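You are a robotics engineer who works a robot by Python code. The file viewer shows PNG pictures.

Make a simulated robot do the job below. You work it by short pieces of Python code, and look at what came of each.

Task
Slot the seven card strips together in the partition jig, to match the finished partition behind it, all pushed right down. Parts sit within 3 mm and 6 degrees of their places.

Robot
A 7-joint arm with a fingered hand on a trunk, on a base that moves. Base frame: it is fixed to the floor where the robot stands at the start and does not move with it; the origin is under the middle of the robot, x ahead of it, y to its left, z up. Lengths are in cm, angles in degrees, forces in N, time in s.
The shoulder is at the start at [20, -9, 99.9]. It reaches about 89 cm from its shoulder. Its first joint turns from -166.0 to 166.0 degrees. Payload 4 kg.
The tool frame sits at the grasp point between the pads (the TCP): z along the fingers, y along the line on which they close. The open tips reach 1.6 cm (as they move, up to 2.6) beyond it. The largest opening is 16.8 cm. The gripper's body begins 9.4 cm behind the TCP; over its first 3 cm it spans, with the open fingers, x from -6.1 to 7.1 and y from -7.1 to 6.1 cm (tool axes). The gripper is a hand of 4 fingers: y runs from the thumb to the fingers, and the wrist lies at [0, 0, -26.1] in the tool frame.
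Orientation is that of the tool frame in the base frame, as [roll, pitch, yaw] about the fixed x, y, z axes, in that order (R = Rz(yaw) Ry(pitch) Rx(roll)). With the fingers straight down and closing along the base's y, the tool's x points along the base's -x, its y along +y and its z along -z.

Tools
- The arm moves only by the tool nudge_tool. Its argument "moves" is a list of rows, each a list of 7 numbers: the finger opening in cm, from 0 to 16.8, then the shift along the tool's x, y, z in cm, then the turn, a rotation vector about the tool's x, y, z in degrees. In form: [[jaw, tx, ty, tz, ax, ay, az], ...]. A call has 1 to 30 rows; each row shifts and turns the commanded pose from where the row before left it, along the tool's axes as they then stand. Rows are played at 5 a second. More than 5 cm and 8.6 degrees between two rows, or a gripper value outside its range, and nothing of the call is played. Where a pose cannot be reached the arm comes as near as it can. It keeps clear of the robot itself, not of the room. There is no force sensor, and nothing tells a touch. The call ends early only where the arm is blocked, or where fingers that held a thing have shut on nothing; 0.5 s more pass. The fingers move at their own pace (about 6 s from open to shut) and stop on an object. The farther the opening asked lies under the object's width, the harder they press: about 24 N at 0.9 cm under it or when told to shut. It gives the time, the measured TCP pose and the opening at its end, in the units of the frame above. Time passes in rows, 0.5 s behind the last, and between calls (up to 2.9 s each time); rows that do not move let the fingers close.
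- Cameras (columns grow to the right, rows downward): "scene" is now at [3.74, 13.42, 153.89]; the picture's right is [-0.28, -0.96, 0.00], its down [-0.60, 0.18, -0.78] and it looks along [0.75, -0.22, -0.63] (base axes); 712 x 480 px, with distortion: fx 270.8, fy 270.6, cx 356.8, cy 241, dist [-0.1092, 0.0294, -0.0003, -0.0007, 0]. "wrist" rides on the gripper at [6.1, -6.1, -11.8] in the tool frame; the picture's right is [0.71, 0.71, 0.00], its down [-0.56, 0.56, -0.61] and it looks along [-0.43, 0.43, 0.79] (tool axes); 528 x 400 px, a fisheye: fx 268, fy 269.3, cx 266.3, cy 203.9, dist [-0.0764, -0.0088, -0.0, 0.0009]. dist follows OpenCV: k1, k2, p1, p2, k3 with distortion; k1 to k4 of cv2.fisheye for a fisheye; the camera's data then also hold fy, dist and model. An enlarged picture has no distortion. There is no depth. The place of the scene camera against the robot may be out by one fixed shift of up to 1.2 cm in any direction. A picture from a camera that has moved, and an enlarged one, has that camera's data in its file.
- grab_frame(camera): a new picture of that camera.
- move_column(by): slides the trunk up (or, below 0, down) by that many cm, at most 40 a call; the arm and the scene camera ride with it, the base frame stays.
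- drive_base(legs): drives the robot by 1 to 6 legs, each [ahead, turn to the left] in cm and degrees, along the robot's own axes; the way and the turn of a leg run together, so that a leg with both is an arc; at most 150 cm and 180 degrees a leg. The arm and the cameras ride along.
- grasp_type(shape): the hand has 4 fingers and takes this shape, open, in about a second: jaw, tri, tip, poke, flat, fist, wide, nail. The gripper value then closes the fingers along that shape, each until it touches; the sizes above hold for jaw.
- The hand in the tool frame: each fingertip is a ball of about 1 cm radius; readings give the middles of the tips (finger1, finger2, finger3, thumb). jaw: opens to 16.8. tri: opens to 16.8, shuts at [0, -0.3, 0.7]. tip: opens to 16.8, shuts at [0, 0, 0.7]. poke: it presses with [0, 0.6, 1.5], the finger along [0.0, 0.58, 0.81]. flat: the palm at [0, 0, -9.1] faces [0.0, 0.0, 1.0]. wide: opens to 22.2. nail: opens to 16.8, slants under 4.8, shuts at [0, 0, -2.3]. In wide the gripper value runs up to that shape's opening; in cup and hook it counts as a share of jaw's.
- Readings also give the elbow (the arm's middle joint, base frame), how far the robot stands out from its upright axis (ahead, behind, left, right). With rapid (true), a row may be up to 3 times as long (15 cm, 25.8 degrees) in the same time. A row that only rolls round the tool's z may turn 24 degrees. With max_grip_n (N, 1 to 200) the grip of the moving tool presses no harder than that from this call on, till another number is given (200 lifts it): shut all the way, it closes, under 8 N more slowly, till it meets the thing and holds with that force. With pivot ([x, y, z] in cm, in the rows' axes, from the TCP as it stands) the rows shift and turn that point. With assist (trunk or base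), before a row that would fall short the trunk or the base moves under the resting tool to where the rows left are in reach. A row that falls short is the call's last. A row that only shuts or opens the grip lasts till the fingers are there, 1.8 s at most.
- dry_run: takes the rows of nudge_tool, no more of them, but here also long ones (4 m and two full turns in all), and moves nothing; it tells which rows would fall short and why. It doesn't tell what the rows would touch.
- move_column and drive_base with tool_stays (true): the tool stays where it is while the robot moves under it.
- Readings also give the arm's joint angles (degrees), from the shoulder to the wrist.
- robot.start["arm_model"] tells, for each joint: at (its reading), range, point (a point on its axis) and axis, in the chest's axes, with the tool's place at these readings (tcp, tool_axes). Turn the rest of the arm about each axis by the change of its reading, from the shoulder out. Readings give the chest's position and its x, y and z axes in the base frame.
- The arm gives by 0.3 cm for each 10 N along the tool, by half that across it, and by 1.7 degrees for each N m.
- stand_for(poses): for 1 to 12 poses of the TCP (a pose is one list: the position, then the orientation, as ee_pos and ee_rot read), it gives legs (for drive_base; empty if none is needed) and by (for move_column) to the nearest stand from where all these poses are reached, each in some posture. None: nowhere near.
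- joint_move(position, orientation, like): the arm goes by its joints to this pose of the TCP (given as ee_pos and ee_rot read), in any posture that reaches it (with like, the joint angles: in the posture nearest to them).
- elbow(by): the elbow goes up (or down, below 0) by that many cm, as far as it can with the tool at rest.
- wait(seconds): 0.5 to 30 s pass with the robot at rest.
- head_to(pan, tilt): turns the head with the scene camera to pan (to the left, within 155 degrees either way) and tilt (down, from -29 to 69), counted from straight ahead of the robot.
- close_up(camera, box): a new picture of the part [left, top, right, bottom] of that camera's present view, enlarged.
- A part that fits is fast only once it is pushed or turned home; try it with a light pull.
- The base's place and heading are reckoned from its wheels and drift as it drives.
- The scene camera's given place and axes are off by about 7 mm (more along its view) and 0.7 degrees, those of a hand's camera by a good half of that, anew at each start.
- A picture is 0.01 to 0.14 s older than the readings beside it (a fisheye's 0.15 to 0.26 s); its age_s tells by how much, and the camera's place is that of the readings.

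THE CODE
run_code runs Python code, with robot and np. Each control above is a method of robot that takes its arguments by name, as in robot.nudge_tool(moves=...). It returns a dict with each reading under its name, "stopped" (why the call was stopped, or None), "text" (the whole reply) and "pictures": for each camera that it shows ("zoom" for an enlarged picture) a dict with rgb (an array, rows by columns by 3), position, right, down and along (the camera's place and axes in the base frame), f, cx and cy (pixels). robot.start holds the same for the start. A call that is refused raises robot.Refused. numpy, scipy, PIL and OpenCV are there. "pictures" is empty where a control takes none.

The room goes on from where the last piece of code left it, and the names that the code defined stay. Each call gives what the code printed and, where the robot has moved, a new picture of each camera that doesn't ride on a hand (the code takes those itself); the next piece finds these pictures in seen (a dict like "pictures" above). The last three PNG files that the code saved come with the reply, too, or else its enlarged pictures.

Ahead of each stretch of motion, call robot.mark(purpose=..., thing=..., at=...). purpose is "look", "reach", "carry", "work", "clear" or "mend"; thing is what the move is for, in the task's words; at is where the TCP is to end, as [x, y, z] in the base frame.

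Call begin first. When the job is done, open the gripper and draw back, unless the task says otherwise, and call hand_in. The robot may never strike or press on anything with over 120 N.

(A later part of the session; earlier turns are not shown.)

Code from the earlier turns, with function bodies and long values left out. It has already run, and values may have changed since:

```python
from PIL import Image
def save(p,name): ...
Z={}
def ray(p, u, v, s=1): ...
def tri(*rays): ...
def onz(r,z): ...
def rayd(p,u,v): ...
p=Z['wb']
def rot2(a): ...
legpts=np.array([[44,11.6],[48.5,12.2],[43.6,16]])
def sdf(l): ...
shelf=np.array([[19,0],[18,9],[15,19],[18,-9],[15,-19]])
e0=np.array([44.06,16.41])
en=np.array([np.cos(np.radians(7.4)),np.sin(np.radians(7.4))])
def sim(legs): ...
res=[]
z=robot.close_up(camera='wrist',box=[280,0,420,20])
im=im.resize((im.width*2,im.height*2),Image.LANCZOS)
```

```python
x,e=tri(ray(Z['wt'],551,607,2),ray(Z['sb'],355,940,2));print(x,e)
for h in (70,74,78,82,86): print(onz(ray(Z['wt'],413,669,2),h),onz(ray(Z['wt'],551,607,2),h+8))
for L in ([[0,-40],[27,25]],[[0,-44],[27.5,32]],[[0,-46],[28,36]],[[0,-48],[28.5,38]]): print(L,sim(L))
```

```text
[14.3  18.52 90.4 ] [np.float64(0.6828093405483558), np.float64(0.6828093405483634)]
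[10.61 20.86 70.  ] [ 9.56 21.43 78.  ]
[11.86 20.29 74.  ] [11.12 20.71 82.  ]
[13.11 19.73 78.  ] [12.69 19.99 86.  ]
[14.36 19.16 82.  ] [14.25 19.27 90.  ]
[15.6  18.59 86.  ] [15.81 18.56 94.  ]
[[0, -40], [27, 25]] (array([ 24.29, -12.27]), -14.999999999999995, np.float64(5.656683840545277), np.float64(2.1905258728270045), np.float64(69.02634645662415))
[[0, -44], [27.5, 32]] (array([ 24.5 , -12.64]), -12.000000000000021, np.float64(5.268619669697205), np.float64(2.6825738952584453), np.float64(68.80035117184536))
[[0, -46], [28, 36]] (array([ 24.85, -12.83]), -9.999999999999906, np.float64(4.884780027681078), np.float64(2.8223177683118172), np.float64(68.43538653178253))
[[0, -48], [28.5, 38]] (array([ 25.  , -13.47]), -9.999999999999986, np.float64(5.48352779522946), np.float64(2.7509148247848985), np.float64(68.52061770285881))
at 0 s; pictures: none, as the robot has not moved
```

```python
robot.mark(purpose='reach',thing='card strips in the rack',at=[61,0,111.6])
r=robot.drive_base(legs=[[0,-48],[29,38]])
print(r['text'])
r=robot.grasp_type(shape='tip')
print(r['text'])
w=robot.grab_frame(camera='wrist');save(w['pictures']['wrist'],'w.png')
```

```text
clock: 4.5
ee_pos: [61.12, 0.12, 111.52]
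ee_rot: [179.9, 0.1, 169.9]
width: 16.8
shape: jaw
fingertips: [[9.27, -0.02, 0.82], [0.01, 9.37, 0.72], [-9.3, 0.05, 0.7], [0.04, -9.29, 0.71]]
joint angles: [32.8, -89.8, 0.4, 89.6, -33.3, 90.0, 0.3]
elbow: [45.35, -22.35, 134.06]
trunk travel left (down, up): [-56.3, 2.7]
robot x, y, heading: [24.78, -13.07, -10.2]
stands out: [44.0, 26.3, 29.9, 26.7]
chest position: [24.72, -12.99, 107.83]
chest axes: [[0.9849, -0.173, -0.0003], [0.173, 0.9849, -0.0001], [0.0003, 0.0, 1.0]]
head pan, tilt: [-16.5, 38.7]
clock: 5.4
ee_pos: [61.08, 0.14, 111.53]
ee_rot: [179.9, 0.1, 169.9]
width: 16.8
shape: tip
fingertips: [[12.21, 0.01, -1.11], [0.01, 9.37, 0.72], [-12.15, -0.01, -1.13], [0.04, -9.29, 0.71]]
joint angles: [32.8, -89.8, 0.4, 89.6, -33.3, 90.0, 0.3]
elbow: [45.35, -22.35, 134.06]
trunk travel left (down, up): [-56.3, 2.7]
robot x, y, heading: [24.78, -13.07, -10.1]
stands out: [47.0, 26.3, 29.9, 26.7]
chest position: [24.68, -12.99, 107.83]
chest axes: [[0.985, -0.1727, 0.0], [0.1727, 0.985, -0.0001], [0.0, 0.0001, 1.0]]
head pan, tilt: [-16.5, 38.7]
at 5 s; pictures: scene, w.png
```

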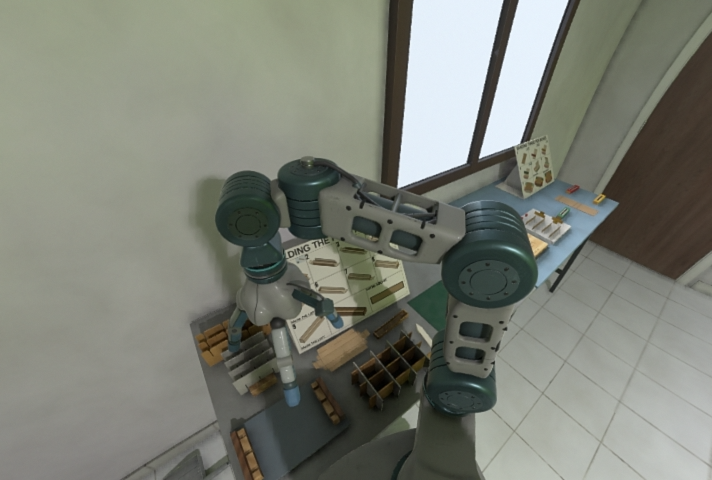

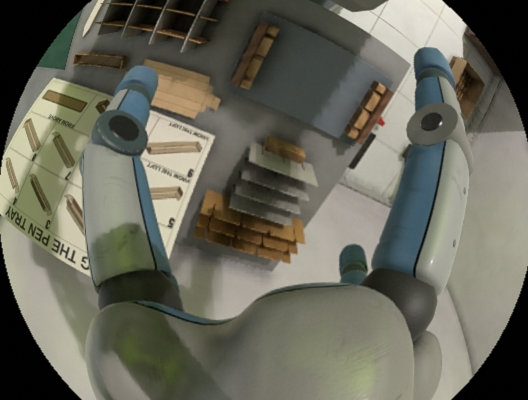

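```python
import pickle
from scipy.spatial.transform import Rotation as Rot
state=r
def zoom(name,cam,box,s=2,show=True):
    z=robot.close_up(camera=cam,box=[int(round(b)) for b in box])
    p=z['pictures']['zoom'];p['ee_pos']=np.array(state['ee_pos']);p['ee_rot']=np.array(state['ee_rot']);p['cam']=cam;p['tips']=np.array(state['fingertips'])
    Z[name]=p
    if show:
        im=Image.fromarray(p['rgb']); im=im.resize((im.width*s,im.height*s),Image.LANCZOS); im.save(name+'.png')
    return p
for n,b in dict(w1_R=[218,14,298,94],w1_L=[330,72,410,152],w1_rack=[185,130,325,270]).items():
    p=zoom(n,'wrist',b);print(p['f'],p['cx'],p['cy'])
print(repr(p['position'].tolist()),p['right'].tolist(),p['down'].tolist(),p['along'].tolist())
```

```text
1078.5 308.8 1001.5
1153.9 -285.7 750.9
946.6 309.0 279.5
[53.8, -4.87, 123.33] [-0.5743, 0.8187, 0.0011] [0.6463, 0.4526, 0.6145] [0.5025, 0.3535, -0.789]
at 5 s; pictures: w1_R.png, w1_L.png, w1_rack.png
```

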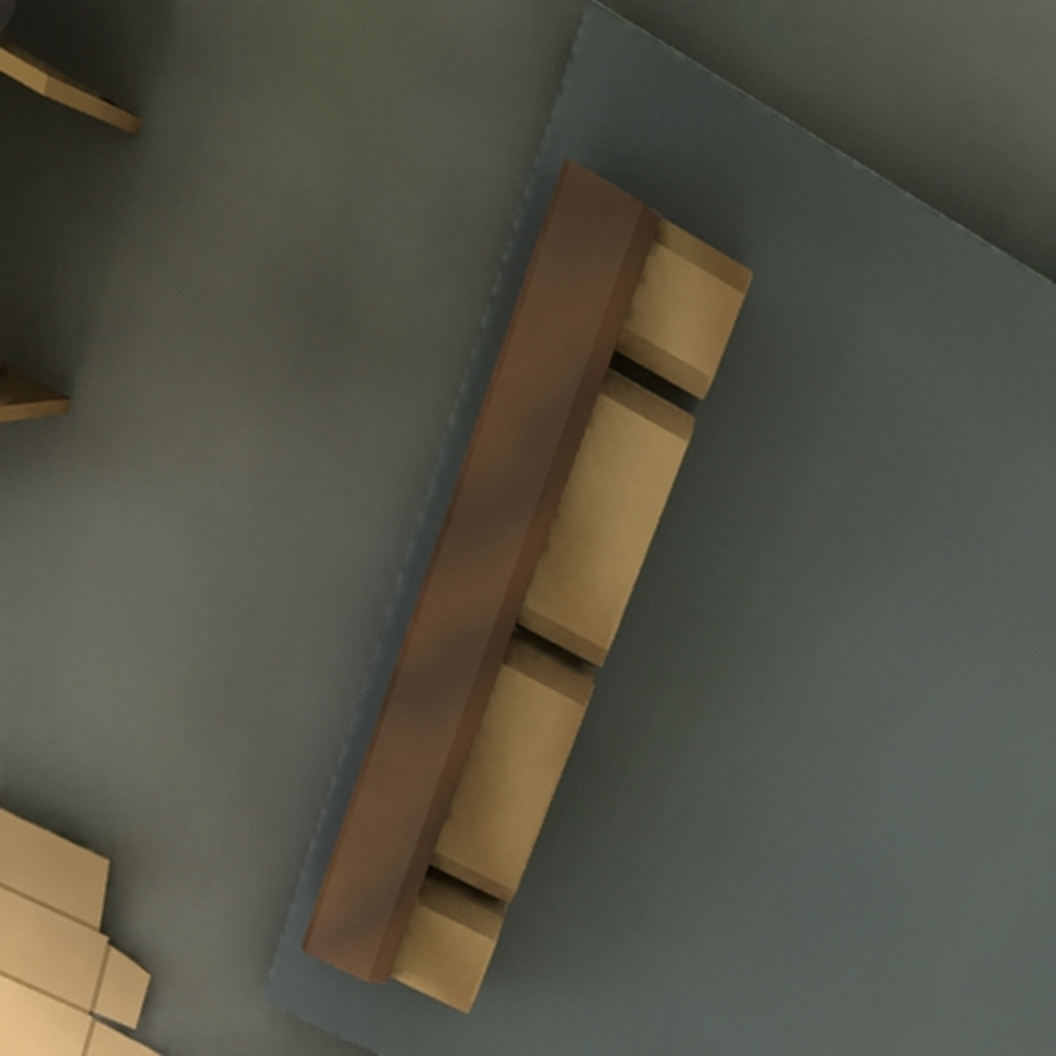

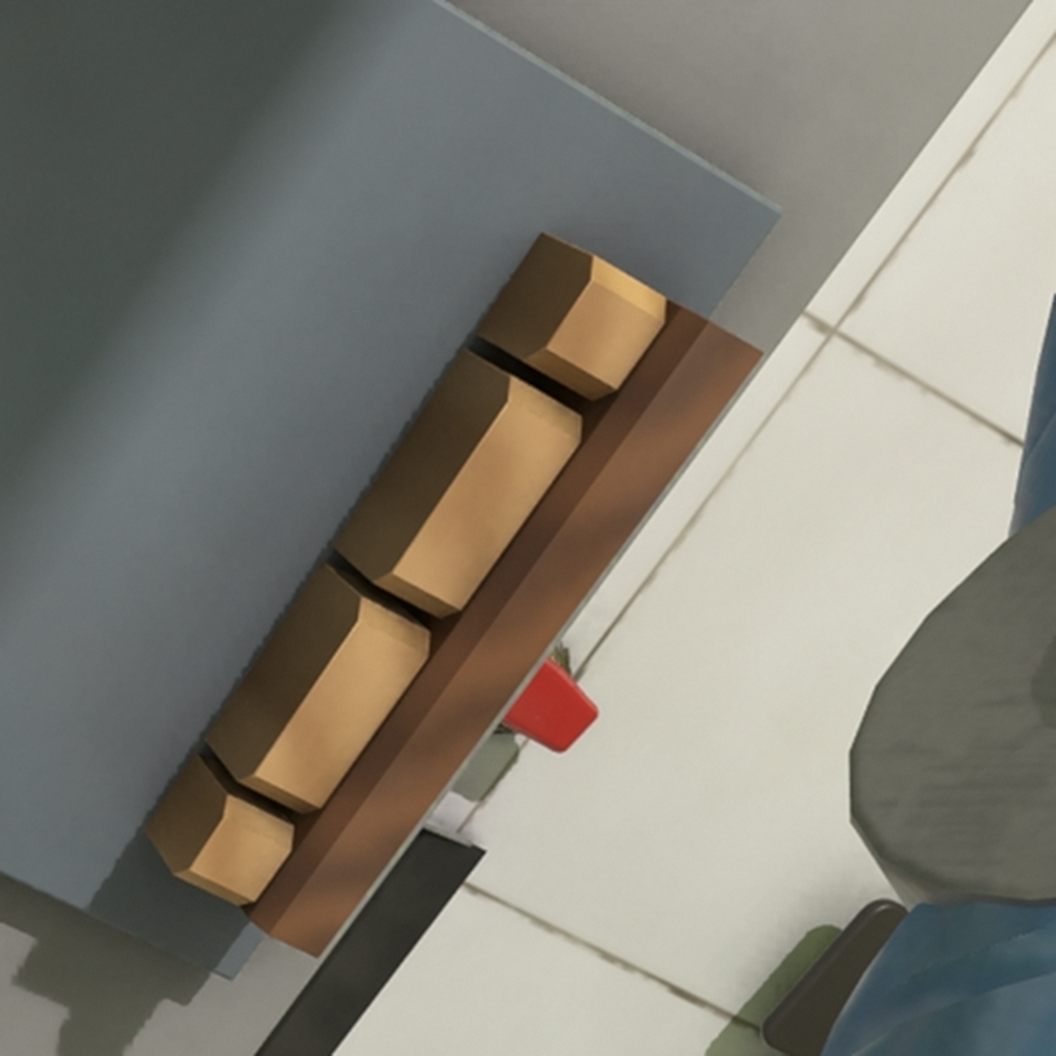

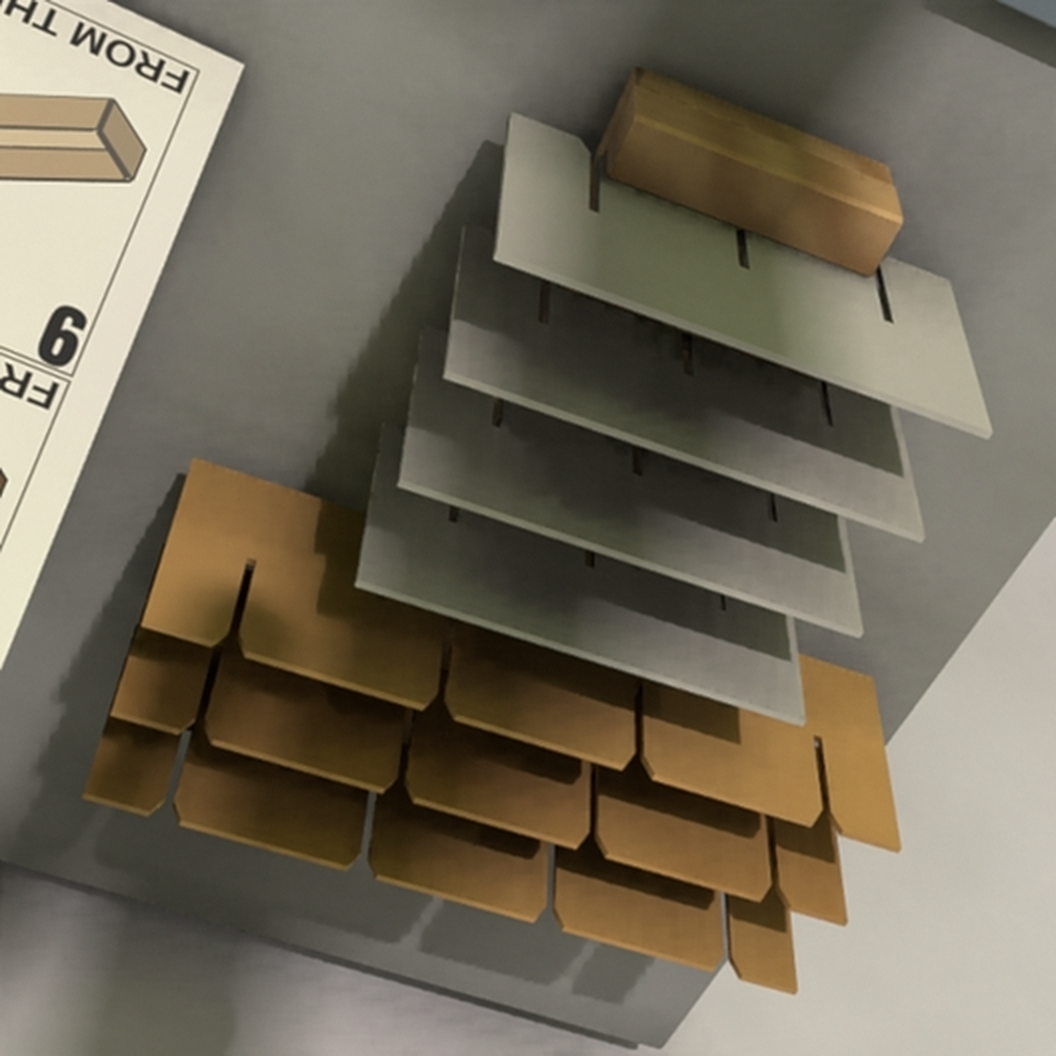

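```python
for n,b in dict(s1_jig=[222,370,362,479],s1_rack=[185,305,305,400],s1_model=[340,325,440,415]).items():
    p=zoom(n,'scene',b);print(p['f'],p['cx'],p['cy'],p['position'])
```

```text
1007.1 619.9 -492.5 [ 30.71  -0.54 153.89]
1219.1 890.0 -291.2 [ 30.71  -0.54 153.89]
1316.2 184.6 -413.3 [ 30.71  -0.54 153.89]
at 5 s; pictures: s1_jig.png, s1_rack.png, s1_model.png
```

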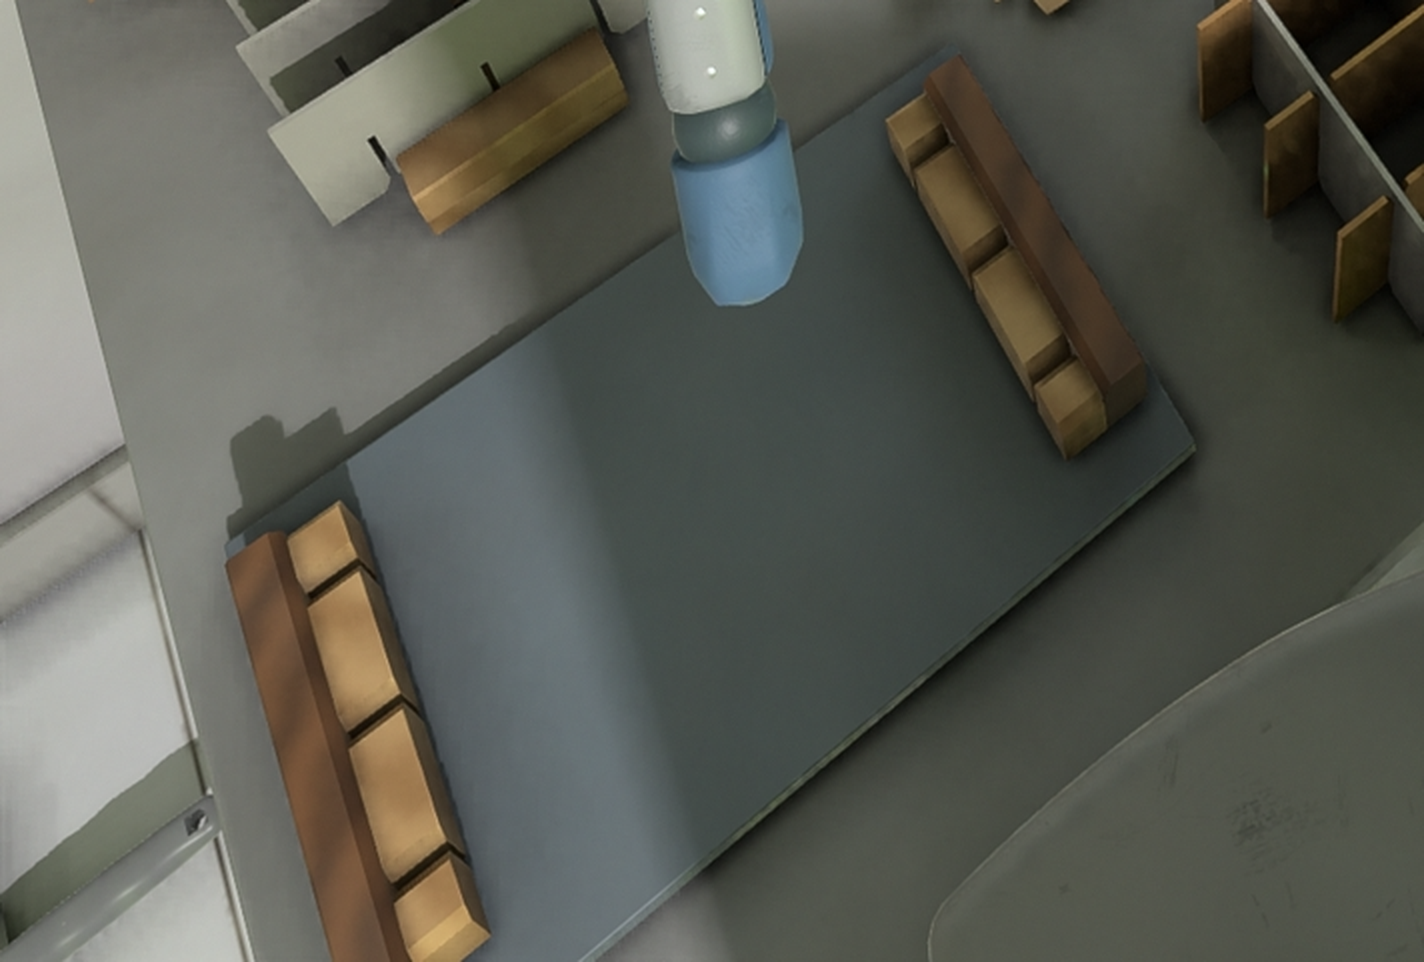

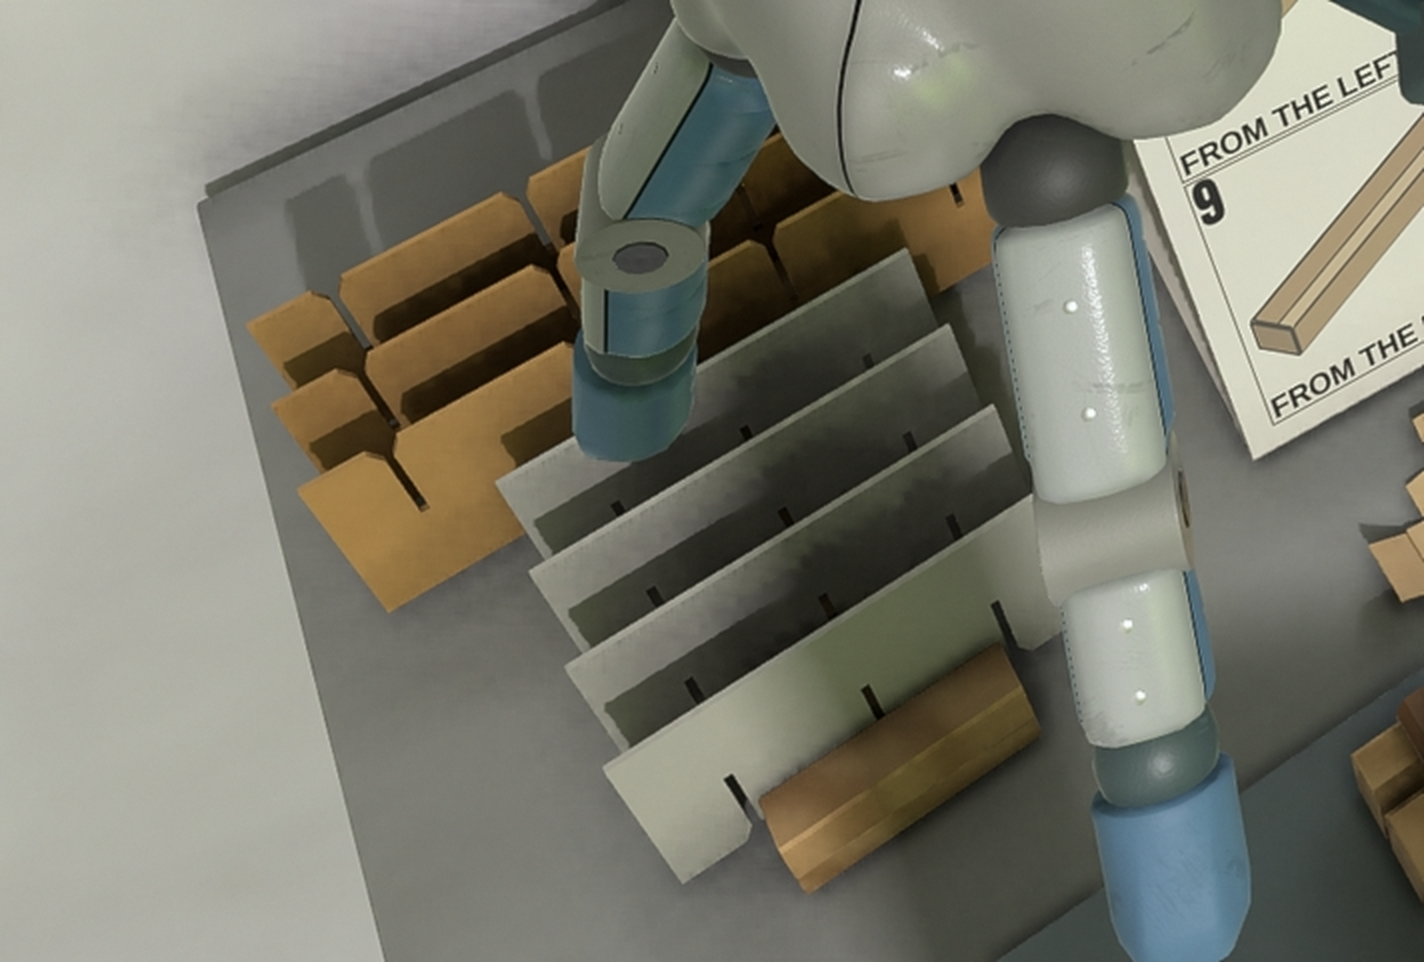

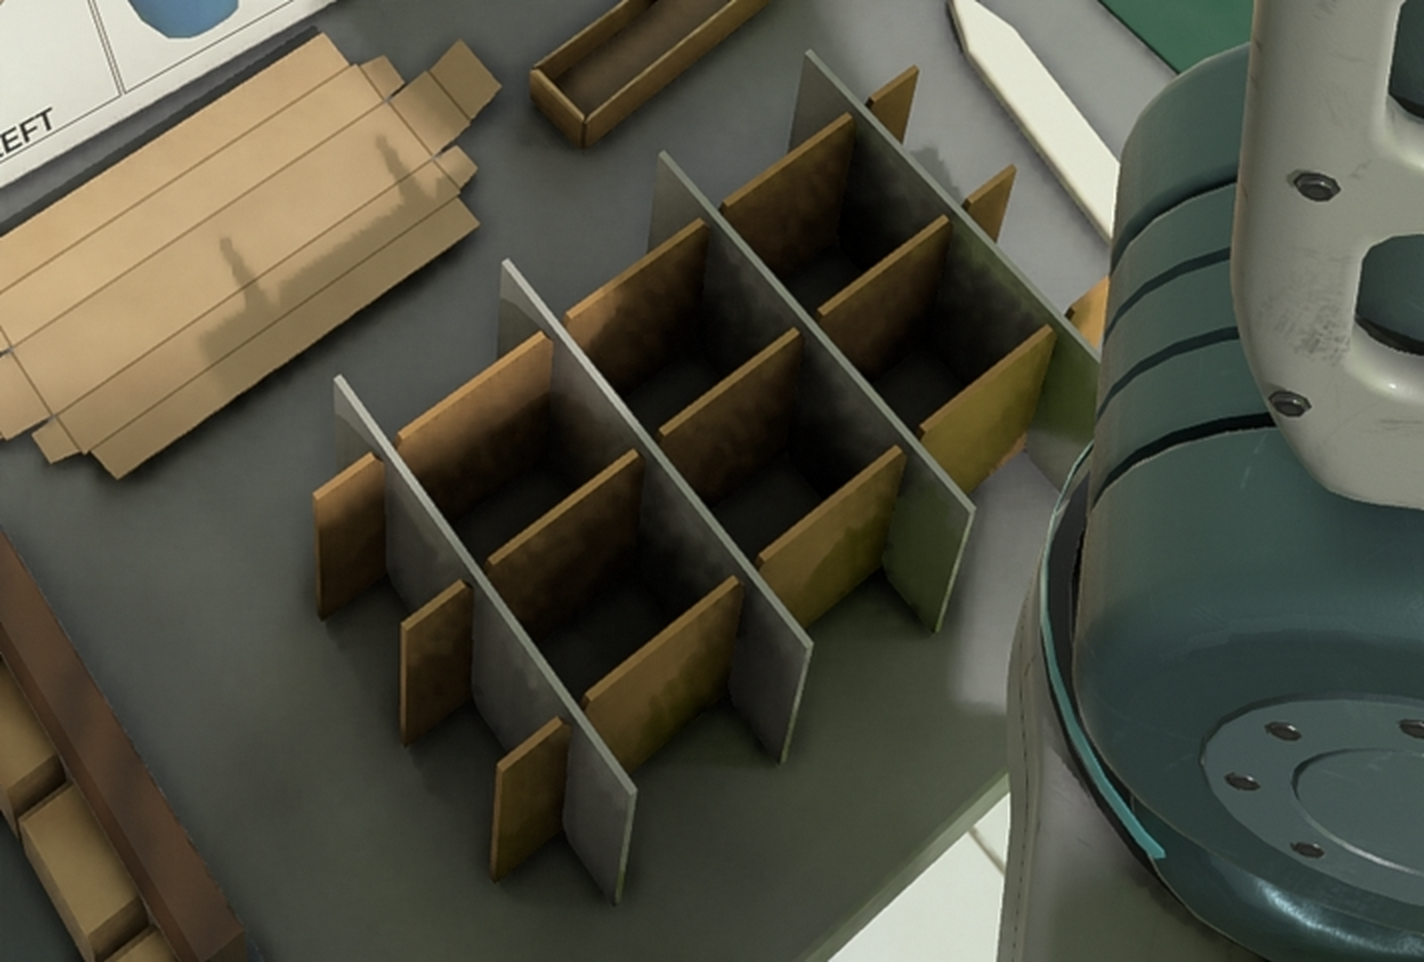

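```python
def T2(*obs):
    x,e=tri(*[ray(Z[n],u,v,2) for n,u,v in obs]);print(x,np.array(e));return x
print('wrist-wrist')
T2(('wj',626,515),('w1_L',541,233));T2(('wj',699,624),('w1_L',762,351));T2(('wj',535,941),('w1_L',316,957));T2(('wj',783,526),('w1_L',780,214));T2(('wj',443,873),('w1_L',188,869))
print('scene-scene')
T2(('jig',409,834),('s1_jig',490,937));T2(('jig',1031,570),('s1_jig',1065,459));T2(('jig',1167,576),('s1_jig',1194,443))
T2(('rack',647,308),('s1_rack',907,248));T2(('rack',281,427),('s1_rack',496,481));T2(('rack',686,367),('s1_rack',949,323));T2(('rack',733,750),('s1_rack',1041,729));T2(('rack',940,575),('s1_rack',1254,459))
T2(('model',554,768),('s1_model',617,903));T2(('model',585,613),('s1_model',633,792))
print('scene-wrist')
T2(('w1_rack',356,585),('s1_rack',907,248));T2(('w1_rack',803,724),('s1_rack',496,481));T2(('w1_rack',899,851),('s1_rack',298,490));T2(('w1_rack',796,993),('s1_rack',247,325));T2(('w1_rack',871,675),('s1_rack',389,612))
for h in (80,81,82):
    print(h)
    for a,b in [((495,261),(990,437)),((444,379),(923,541)),((398,485),(861,637)),((356,585),(803,724)),((140,628),(899,851)),((111,717),(846,924)),((84,798),(796,993))]:
        A=onz(ray(Z['w1_rack'],*a,2),h);B=onz(ray(Z['w1_rack'],*b,2),h);d=B-A
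        print((A+B)/2,np.linalg.norm(d).round(2),np.degrees(np.arctan2(d[1],d[0])).round(2))
```

```text
wrist-wrist
[48.97 13.79 81.27] [0.03 0.03]
[48.42 16.48 84.43] [0.01 0.01]
[59.19 18.53 84.46] [0.04 0.04]
[46.54 16.76 81.12] [0.01 0.01]
[59.43 15.69 83.92] [0.04 0.04]
scene-scene
[47.74 12.29 82.43] [0.34 0.34]
[50.78 -5.15 82.27] [0.44 0.44]
[49.48 -8.7  82.26] [0.33 0.33]
[78.43  4.04 89.8 ] [0.36 0.36]
[76.15 15.46 89.84] [0.32 0.32]
[75.49  3.43 89.71] [0.37 0.37]
[67.38  4.25 81.44] [0.37 0.37]
[72.18 -3.5  81.92] [0.37 0.37]
[ 48.96 -16.72  81.25] [0.34 0.34]
[ 48.98 -16.71  88.01] [0.37 0.37]
scene-wrist
[74.77  3.92 95.33] [0.17 0.17]
[75.07 15.23 91.94] [0.15 0.15]
[77.36 20.02 91.54] [0.09 0.09]
[82.82 21.06 91.86] [0.04 0.04]
[77.24 19.98 85.1 ] [0.2 0.2]
80
[73.61 13.4  80.  ] 14.53 102.83
[77.43 14.24 80.  ] 14.56 102.8
[81.21 15.06 80.  ] 14.6 102.43
[85.   15.88 80.  ] 14.54 102.6
[88.89 16.72 80.  ] 25.41 102.83
[92.67 17.58 80.  ] 25.39 102.83
[96.45 18.43 80.  ] 25.38 102.57
81
[73.15 12.98 81.  ] 14.2 102.83
[76.88 13.8  81.  ] 14.23 102.8
[80.58 14.6  81.  ] 14.26 102.43
[84.28 15.4  81.  ] 14.2 102.6
[88.08 16.23 81.  ] 24.83 102.83
[91.77 17.07 81.  ] 24.8 102.83
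[95.46 17.9  81.  ] 24.79 102.57
82
[72.7  12.56 82.  ] 13.86 102.83
[76.34 13.36 82.  ] 13.89 102.8
[79.94 14.14 82.  ] 13.92 102.43
[83.56 14.92 82.  ] 13.87 102.6
[87.27 15.73 82.  ] 24.24 102.83
[90.88 16.55 82.  ] 24.21 102.83
[94.48 17.36 82.  ] 24.21 102.57
at 5 s; pictures: none, as the robot has not moved
```

```python
print(r['stopped'])
p=zoom('w1_shelf','wrist',[310,0,400,40])
p=zoom('s1_shelf','scene',[330,400,430,479])
for h in (87,87.5,88):
    print(h)
    for a,b in [((495,261),(990,437)),((444,379),(923,541)),((398,485),(861,637)),((356,585),(803,724)),((140,628),(899,851)),((111,717),(846,924)),((84,798),(796,993))]:
        A=onz(ray(Z['w1_rack'],*a,2),h);B=onz(ray(Z['w1_rack'],*b,2),h);d=B-A
        print((A+B)/2,np.linalg.norm(d).round(2),np.degrees(np.arctan2(d[1],d[0])).round(2))
print([onz(ray(Z['w1_L'],u,v,2),81.25) for u,v in [(541,233),(471,341),(332,557),(203,748),(146,830),(780,214)]])
print([onz(ray(Z['w1_R'],u,v,2),83.5) for u,v in [(699,408),(597,674),(508,902)]])
```

```text
None
87
[70.41 10.45 87.  ] 12.18 102.83
[73.61 11.15 87.  ] 12.21 102.8
[76.78 11.84 87.  ] 12.24 102.43
[79.96 12.53 87.  ] 12.19 102.6
[83.22 13.24 87.  ] 21.31 102.83
[86.39 13.96 87.  ] 21.29 102.83
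[89.56 14.67 87.  ] 21.28 102.57
87.5
[70.18 10.24 87.5 ] 12.02 102.83
[73.34 10.93 87.5 ] 12.04 102.8
[76.46 11.61 87.5 ] 12.07 102.43
[79.6  12.29 87.5 ] 12.02 102.6
[82.81 12.99 87.5 ] 21.01 102.83
[85.94 13.7  87.5 ] 20.99 102.83
[89.07 14.4  87.5 ] 20.99 102.57
88
[69.95 10.03 88.  ] 11.85 102.83
[73.07 10.71 88.  ] 11.88 102.8
[76.15 11.38 88.  ] 11.9 102.43
[79.24 12.05 88.  ] 11.85 102.6
[82.41 12.74 88.  ] 20.72 102.83
[85.49 13.44 88.  ] 20.7 102.83
[88.57 14.13 88.  ] 20.69 102.57
[array([48.96, 13.77, 81.25]), array([50.66, 14.12, 81.25]), array([54.33, 14.89, 81.25]), array([58.  , 15.55, 81.25]), array([59.71, 15.83, 81.25]), array([46.57, 16.7 , 81.25])]
[array([53.89, -3.29, 83.5 ]), array([57.54, -2.6 , 83.5 ]), array([61.09, -1.96, 83.5 ])]
at 5 s; pictures: w1_shelf.png, s1_shelf.png
```

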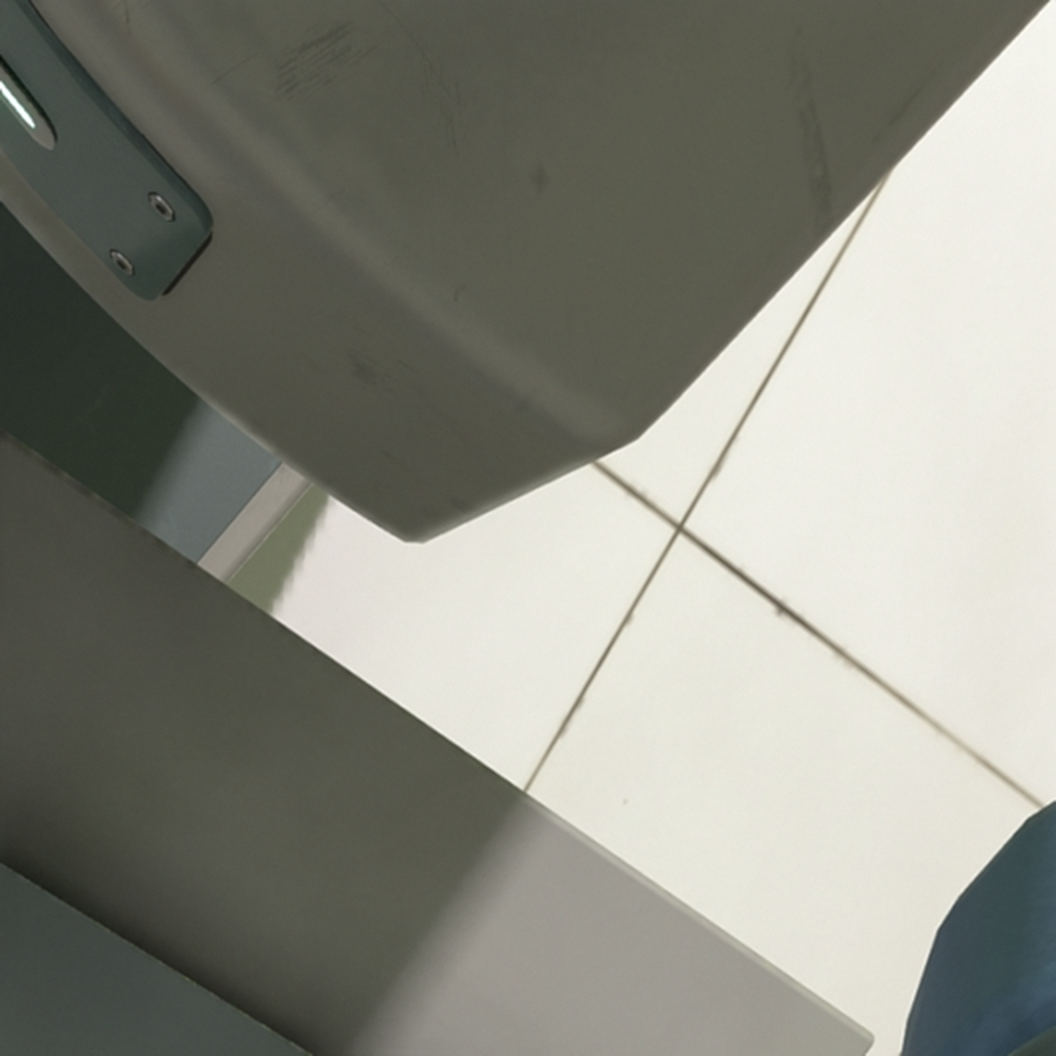

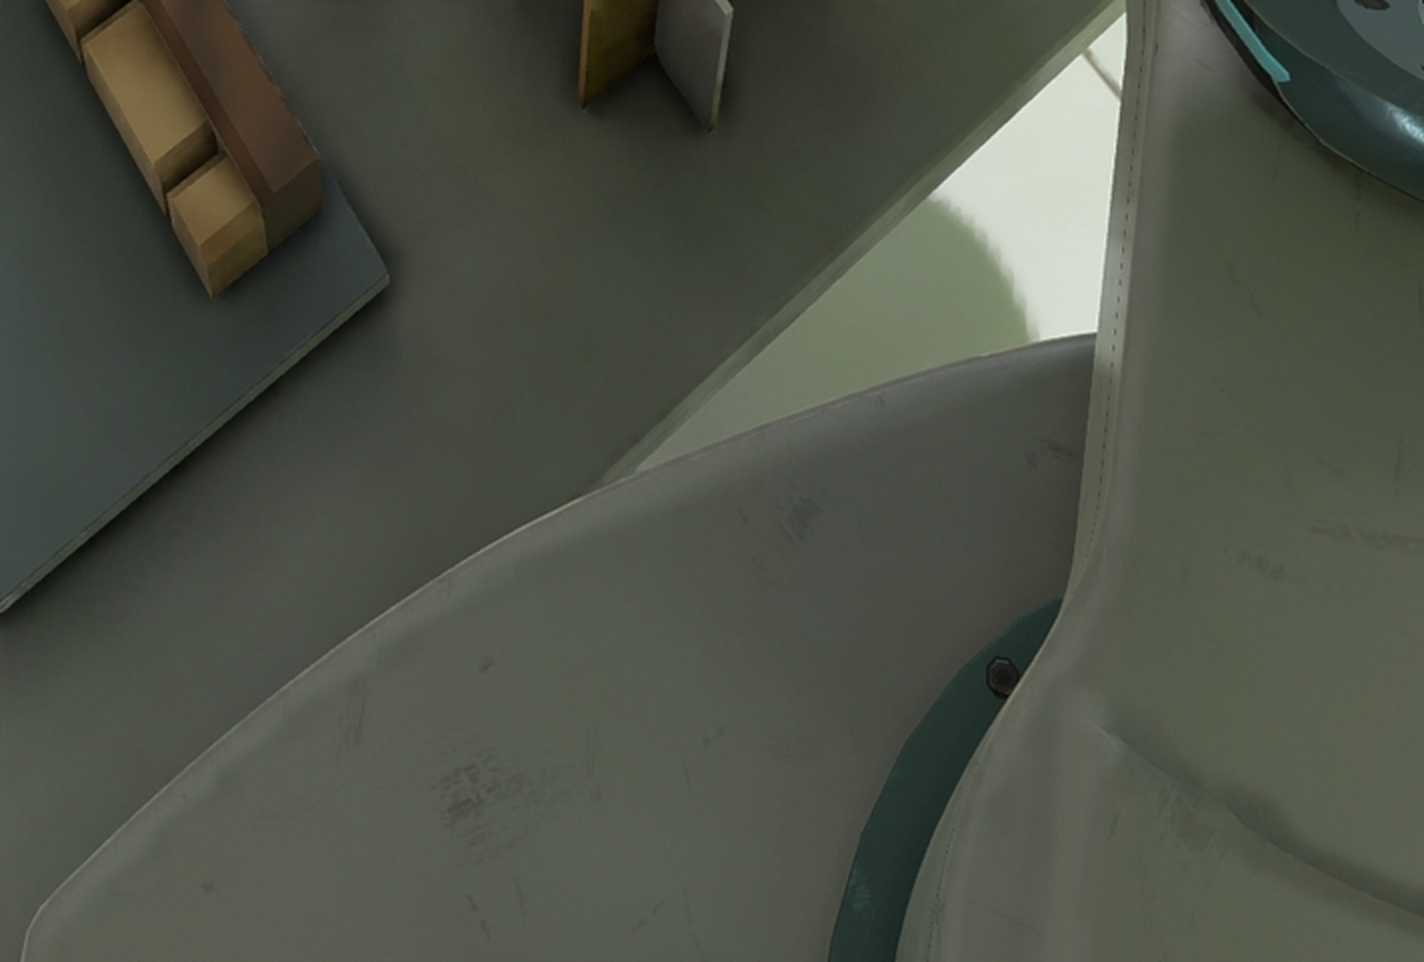

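```python
def Rm(rot): return Rot.from_euler('xyz',rot,degrees=True).as_matrix()
def Rdown(yaw): return Rm([180,0,yaw])
def row(p0,R0,p1,R1,jaw):
    return [float(jaw)]+(R0.T@(np.array(p1)-p0)).tolist()+Rot.from_matrix(R0.T@R1).as_rotvec(degrees=True).tolist()
def dry(wps,jaw=1.5):
    p=np.array(state['ee_pos']);R=Rm(state['ee_rot']);rows=[]
    for q,y in wps:
        rows.append(row(p,R,q,Rdown(y),jaw));p=np.array(q,float);R=Rdown(y)
    print(robot.dry_run(moves=rows)['text'])
dry([([88.8,14.3,97],102.7),([88.8,14.3,87],102.7),([88.8,14.3,97],102.7),([52.3,5.4,97],100.8),([52.3,5.4,87],100.8)])
for q in ([57.4,-1.5],[56.4,3.6],[55.5,8.7],[54.5,13.8]):
    dry([([70,10,97],102.7),(q+[97],190.8),(q+[87],190.8)])
print('table edge',[onz(ray(Z['w1_shelf'],u,v,2),80.5) for u,v in [(0,432),(872,1042)]])
for h in (82,85): print('shelf low',[onz(ray(Z['w1_shelf'],u,v,2),h) for u,v in [(0,205),(200,398),(413,541)]])
for h in (90,94): print('shelf top',onz(ray(Z['w1_shelf'],637,438,2),h),[onz(ray(Z['s1_shelf'],u,v,2),h) for u,v in [(35,915),(300,670),(635,470),(1095,335)]])
```

```text
would fall short: row 5 (row 5: the arm would meet the robot's body; short by 6.1 cm and 0.0 degrees; the last pose is in reach with the trunk moved by -10.0 cm; with assist the robot looks for a place from which the rows are in reach)
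fingertips at the last pose, as now bent (base frame): [[49.9, 17.4, 88.2], [61.3, 7.2, 86.4], [54.5, -6.6, 88.2], [43.1, 3.6, 86.4]]
would fall short: row 3 (row 3: the arm would meet the robot's body; short by 4.1 cm and 0.0 degrees; the last pose is in reach with the trunk moved by -5.0 cm; with assist the robot looks for a place from which the rows are in reach)
fingertips at the last pose, as now bent (base frame): [[45.4, -3.8, 88.2], [55.6, 7.6, 86.4], [69.3, 0.8, 88.2], [59.1, -10.6, 86.4]]
would fall short: row 3 (row 3: the arm would meet the robot's body; short by 4.5 cm and 0.0 degrees; the last pose is in reach with the trunk moved by -5.0 cm; with assist the robot looks for a place from which the rows are in reach)
fingertips at the last pose, as now bent (base frame): [[44.3, 1.3, 88.2], [54.6, 12.7, 86.4], [68.3, 5.9, 88.1], [58.1, -5.5, 86.4]]
every row is in reach
fingertips at the last pose, as now bent (base frame): [[43.4, 6.4, 88.2], [53.6, 17.8, 86.4], [67.4, 11.0, 88.1], [57.2, -0.4, 86.4]]
every row is in reach
fingertips at the last pose, as now bent (base frame): [[42.4, 11.5, 88.2], [52.6, 22.9, 86.4], [66.4, 16.1, 88.1], [56.2, 4.7, 86.4]]
table edge [array([44.99, -3.82, 80.5 ]), array([41.08, 17.44, 80.5 ])]
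shelf low [array([43.37, -5.59, 82.  ]), array([43.03, -1.32, 82.  ]), array([42.08,  3.07, 82.  ])]
shelf low [array([44.13, -5.54, 85.  ]), array([43.81, -1.58, 85.  ]), array([42.93,  2.49, 85.  ])]
shelf top [41.87  3.28 90.  ] [array([41.92,  1.75, 90.  ]), array([42.86, -3.58, 90.  ]), array([ 42.71, -10.35,  90.  ]), array([ 40.61, -19.32,  90.  ])]
shelf top [43.3  2.3 94. ] [array([41.21,  1.6 , 94.  ]), array([42.1 , -3.39, 94.  ]), array([41.96, -9.74, 94.  ]), array([ 39.99, -18.14,  94.  ])]
at 5 s; pictures: scene
```

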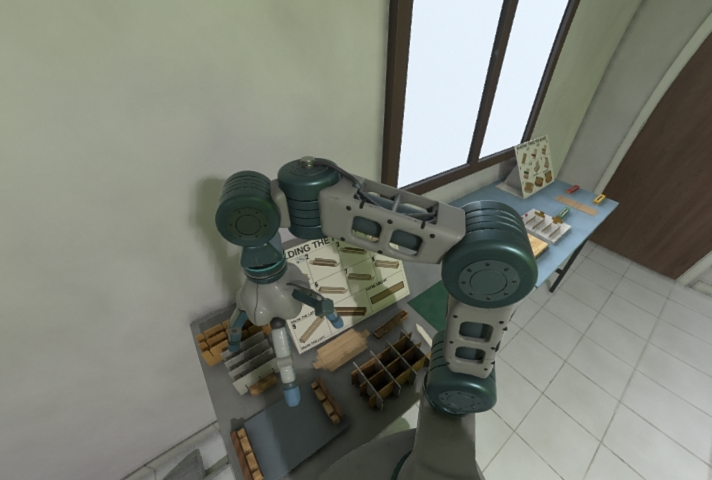

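```python
robot.mark(purpose='reach',thing='card strips in the rack',at=[56,4,111.5])
state=robot.drive_base(legs=[[-3.5,6]])
print(state['text'],state['stopped'])
dry([([88.8,14.3,97],102.7),([88.8,14.3,87],102.7),([88.8,14.3,97],102.7),([52.3,5.4,97],100.8),([52.3,5.4,87],100.8)])
for q in ([57.4,-1.5],[56.4,3.6]):
    dry([([70,10,97],102.7),(q+[97],190.8),(q+[87],190.8)])
def proj(p,X,s=1):
    X=np.atleast_2d(X)-np.array(p['position']);z=X@np.array(p['along'])
    x=X@np.array(p['right'])/z;y=X@np.array(p['down'])/z
    if p.get('model')=='fisheye':
        rr=np.hypot(x,y);th=np.arctan(rr);k=p['dist'];td=th*(1+k[0]*th**2+k[1]*th**4+k[2]*th**6+k[3]*th**8)
        x=x*td/rr;y=y*td/rr
    elif 'dist' in p:
        k=p['dist'];r2=x*x+y*y;f=1+k[0]*r2+k[1]*r2*r2
        x,y=x*f+2*k[2]*x*y+k[3]*(r2+2*x*x),y*f+k[2]*(r2+2*y*y)+2*k[3]*x*y
    uv=np.c_[x*p['f']+p['cx'],y*p.get('fy',p['f'])+p['cy']]
    return (uv+0.5)*s-0.5
def wrist(name='w'):
    global W
    W=robot.grab_frame(camera='wrist')['pictures']['wrist']
    if name:
        im=Image.fromarray(W['rgb']); im.resize((im.width*2,im.height*2),Image.LANCZOS).save(name+'.png')
    return W
def zat(name,X,size,show=True):
    u,v=proj(W,X)[0]
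    b=[max(0,u-size/2),max(0,v-size/2),min(527,u+size/2),min(399,v+size/2)]
    return zoom(name,'wrist',b,show=show)
wrist(None)
zat('w2_R',[57.7,-4,83],90);zat('w2_L',[54,16,83],90);zat('w2_rack',[78,12,86],140)
```

```text
clock: 6.8
ee_pos: [56.14, 4.28, 111.53]
ee_rot: [180.0, -0.1, 175.8]
width: 16.8
shape: tip
fingertips: [[12.43, 0.04, -1.32], [0.01, 9.37, 0.72], [-12.34, -0.01, -1.34], [0.04, -9.29, 0.71]]
joint angles: [32.9, -89.9, 0.5, 89.5, -33.3, 90.0, 0.4]
elbow: [43.0, -19.76, 134.23]
trunk travel left (down, up): [-56.3, 2.7]
robot x, y, heading: [21.07, -12.35, -4.1]
stands out: [47.2, 25.9, 29.9, 26.7]
chest position: [21.22, -12.67, 107.99]
chest axes: [[0.9975, -0.0704, -0.0001], [0.0704, 0.9975, 0.0], [0.0001, 0.0, 1.0]]
head pan, tilt: [-16.5, 38.7] None
every row is in reach
fingertips at the last pose, as now bent (base frame): [[49.8, 17.6, 88.3], [61.3, 7.2, 86.4], [54.6, -6.7, 88.4], [43.1, 3.7, 86.3]]
every row is in reach
fingertips at the last pose, as now bent (base frame): [[45.1, -3.8, 88.3], [55.6, 7.7, 86.3], [69.5, 0.9, 88.4], [59.1, -10.6, 86.4]]
every row is in reach
fingertips at the last pose, as now bent (base frame): [[44.1, 1.3, 88.3], [54.5, 12.8, 86.3], [68.5, 6.0, 88.4], [58.1, -5.5, 86.4]]
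at 7 s; pictures: scene, w2_R.png, w2_L.png, w2_rack.png
```

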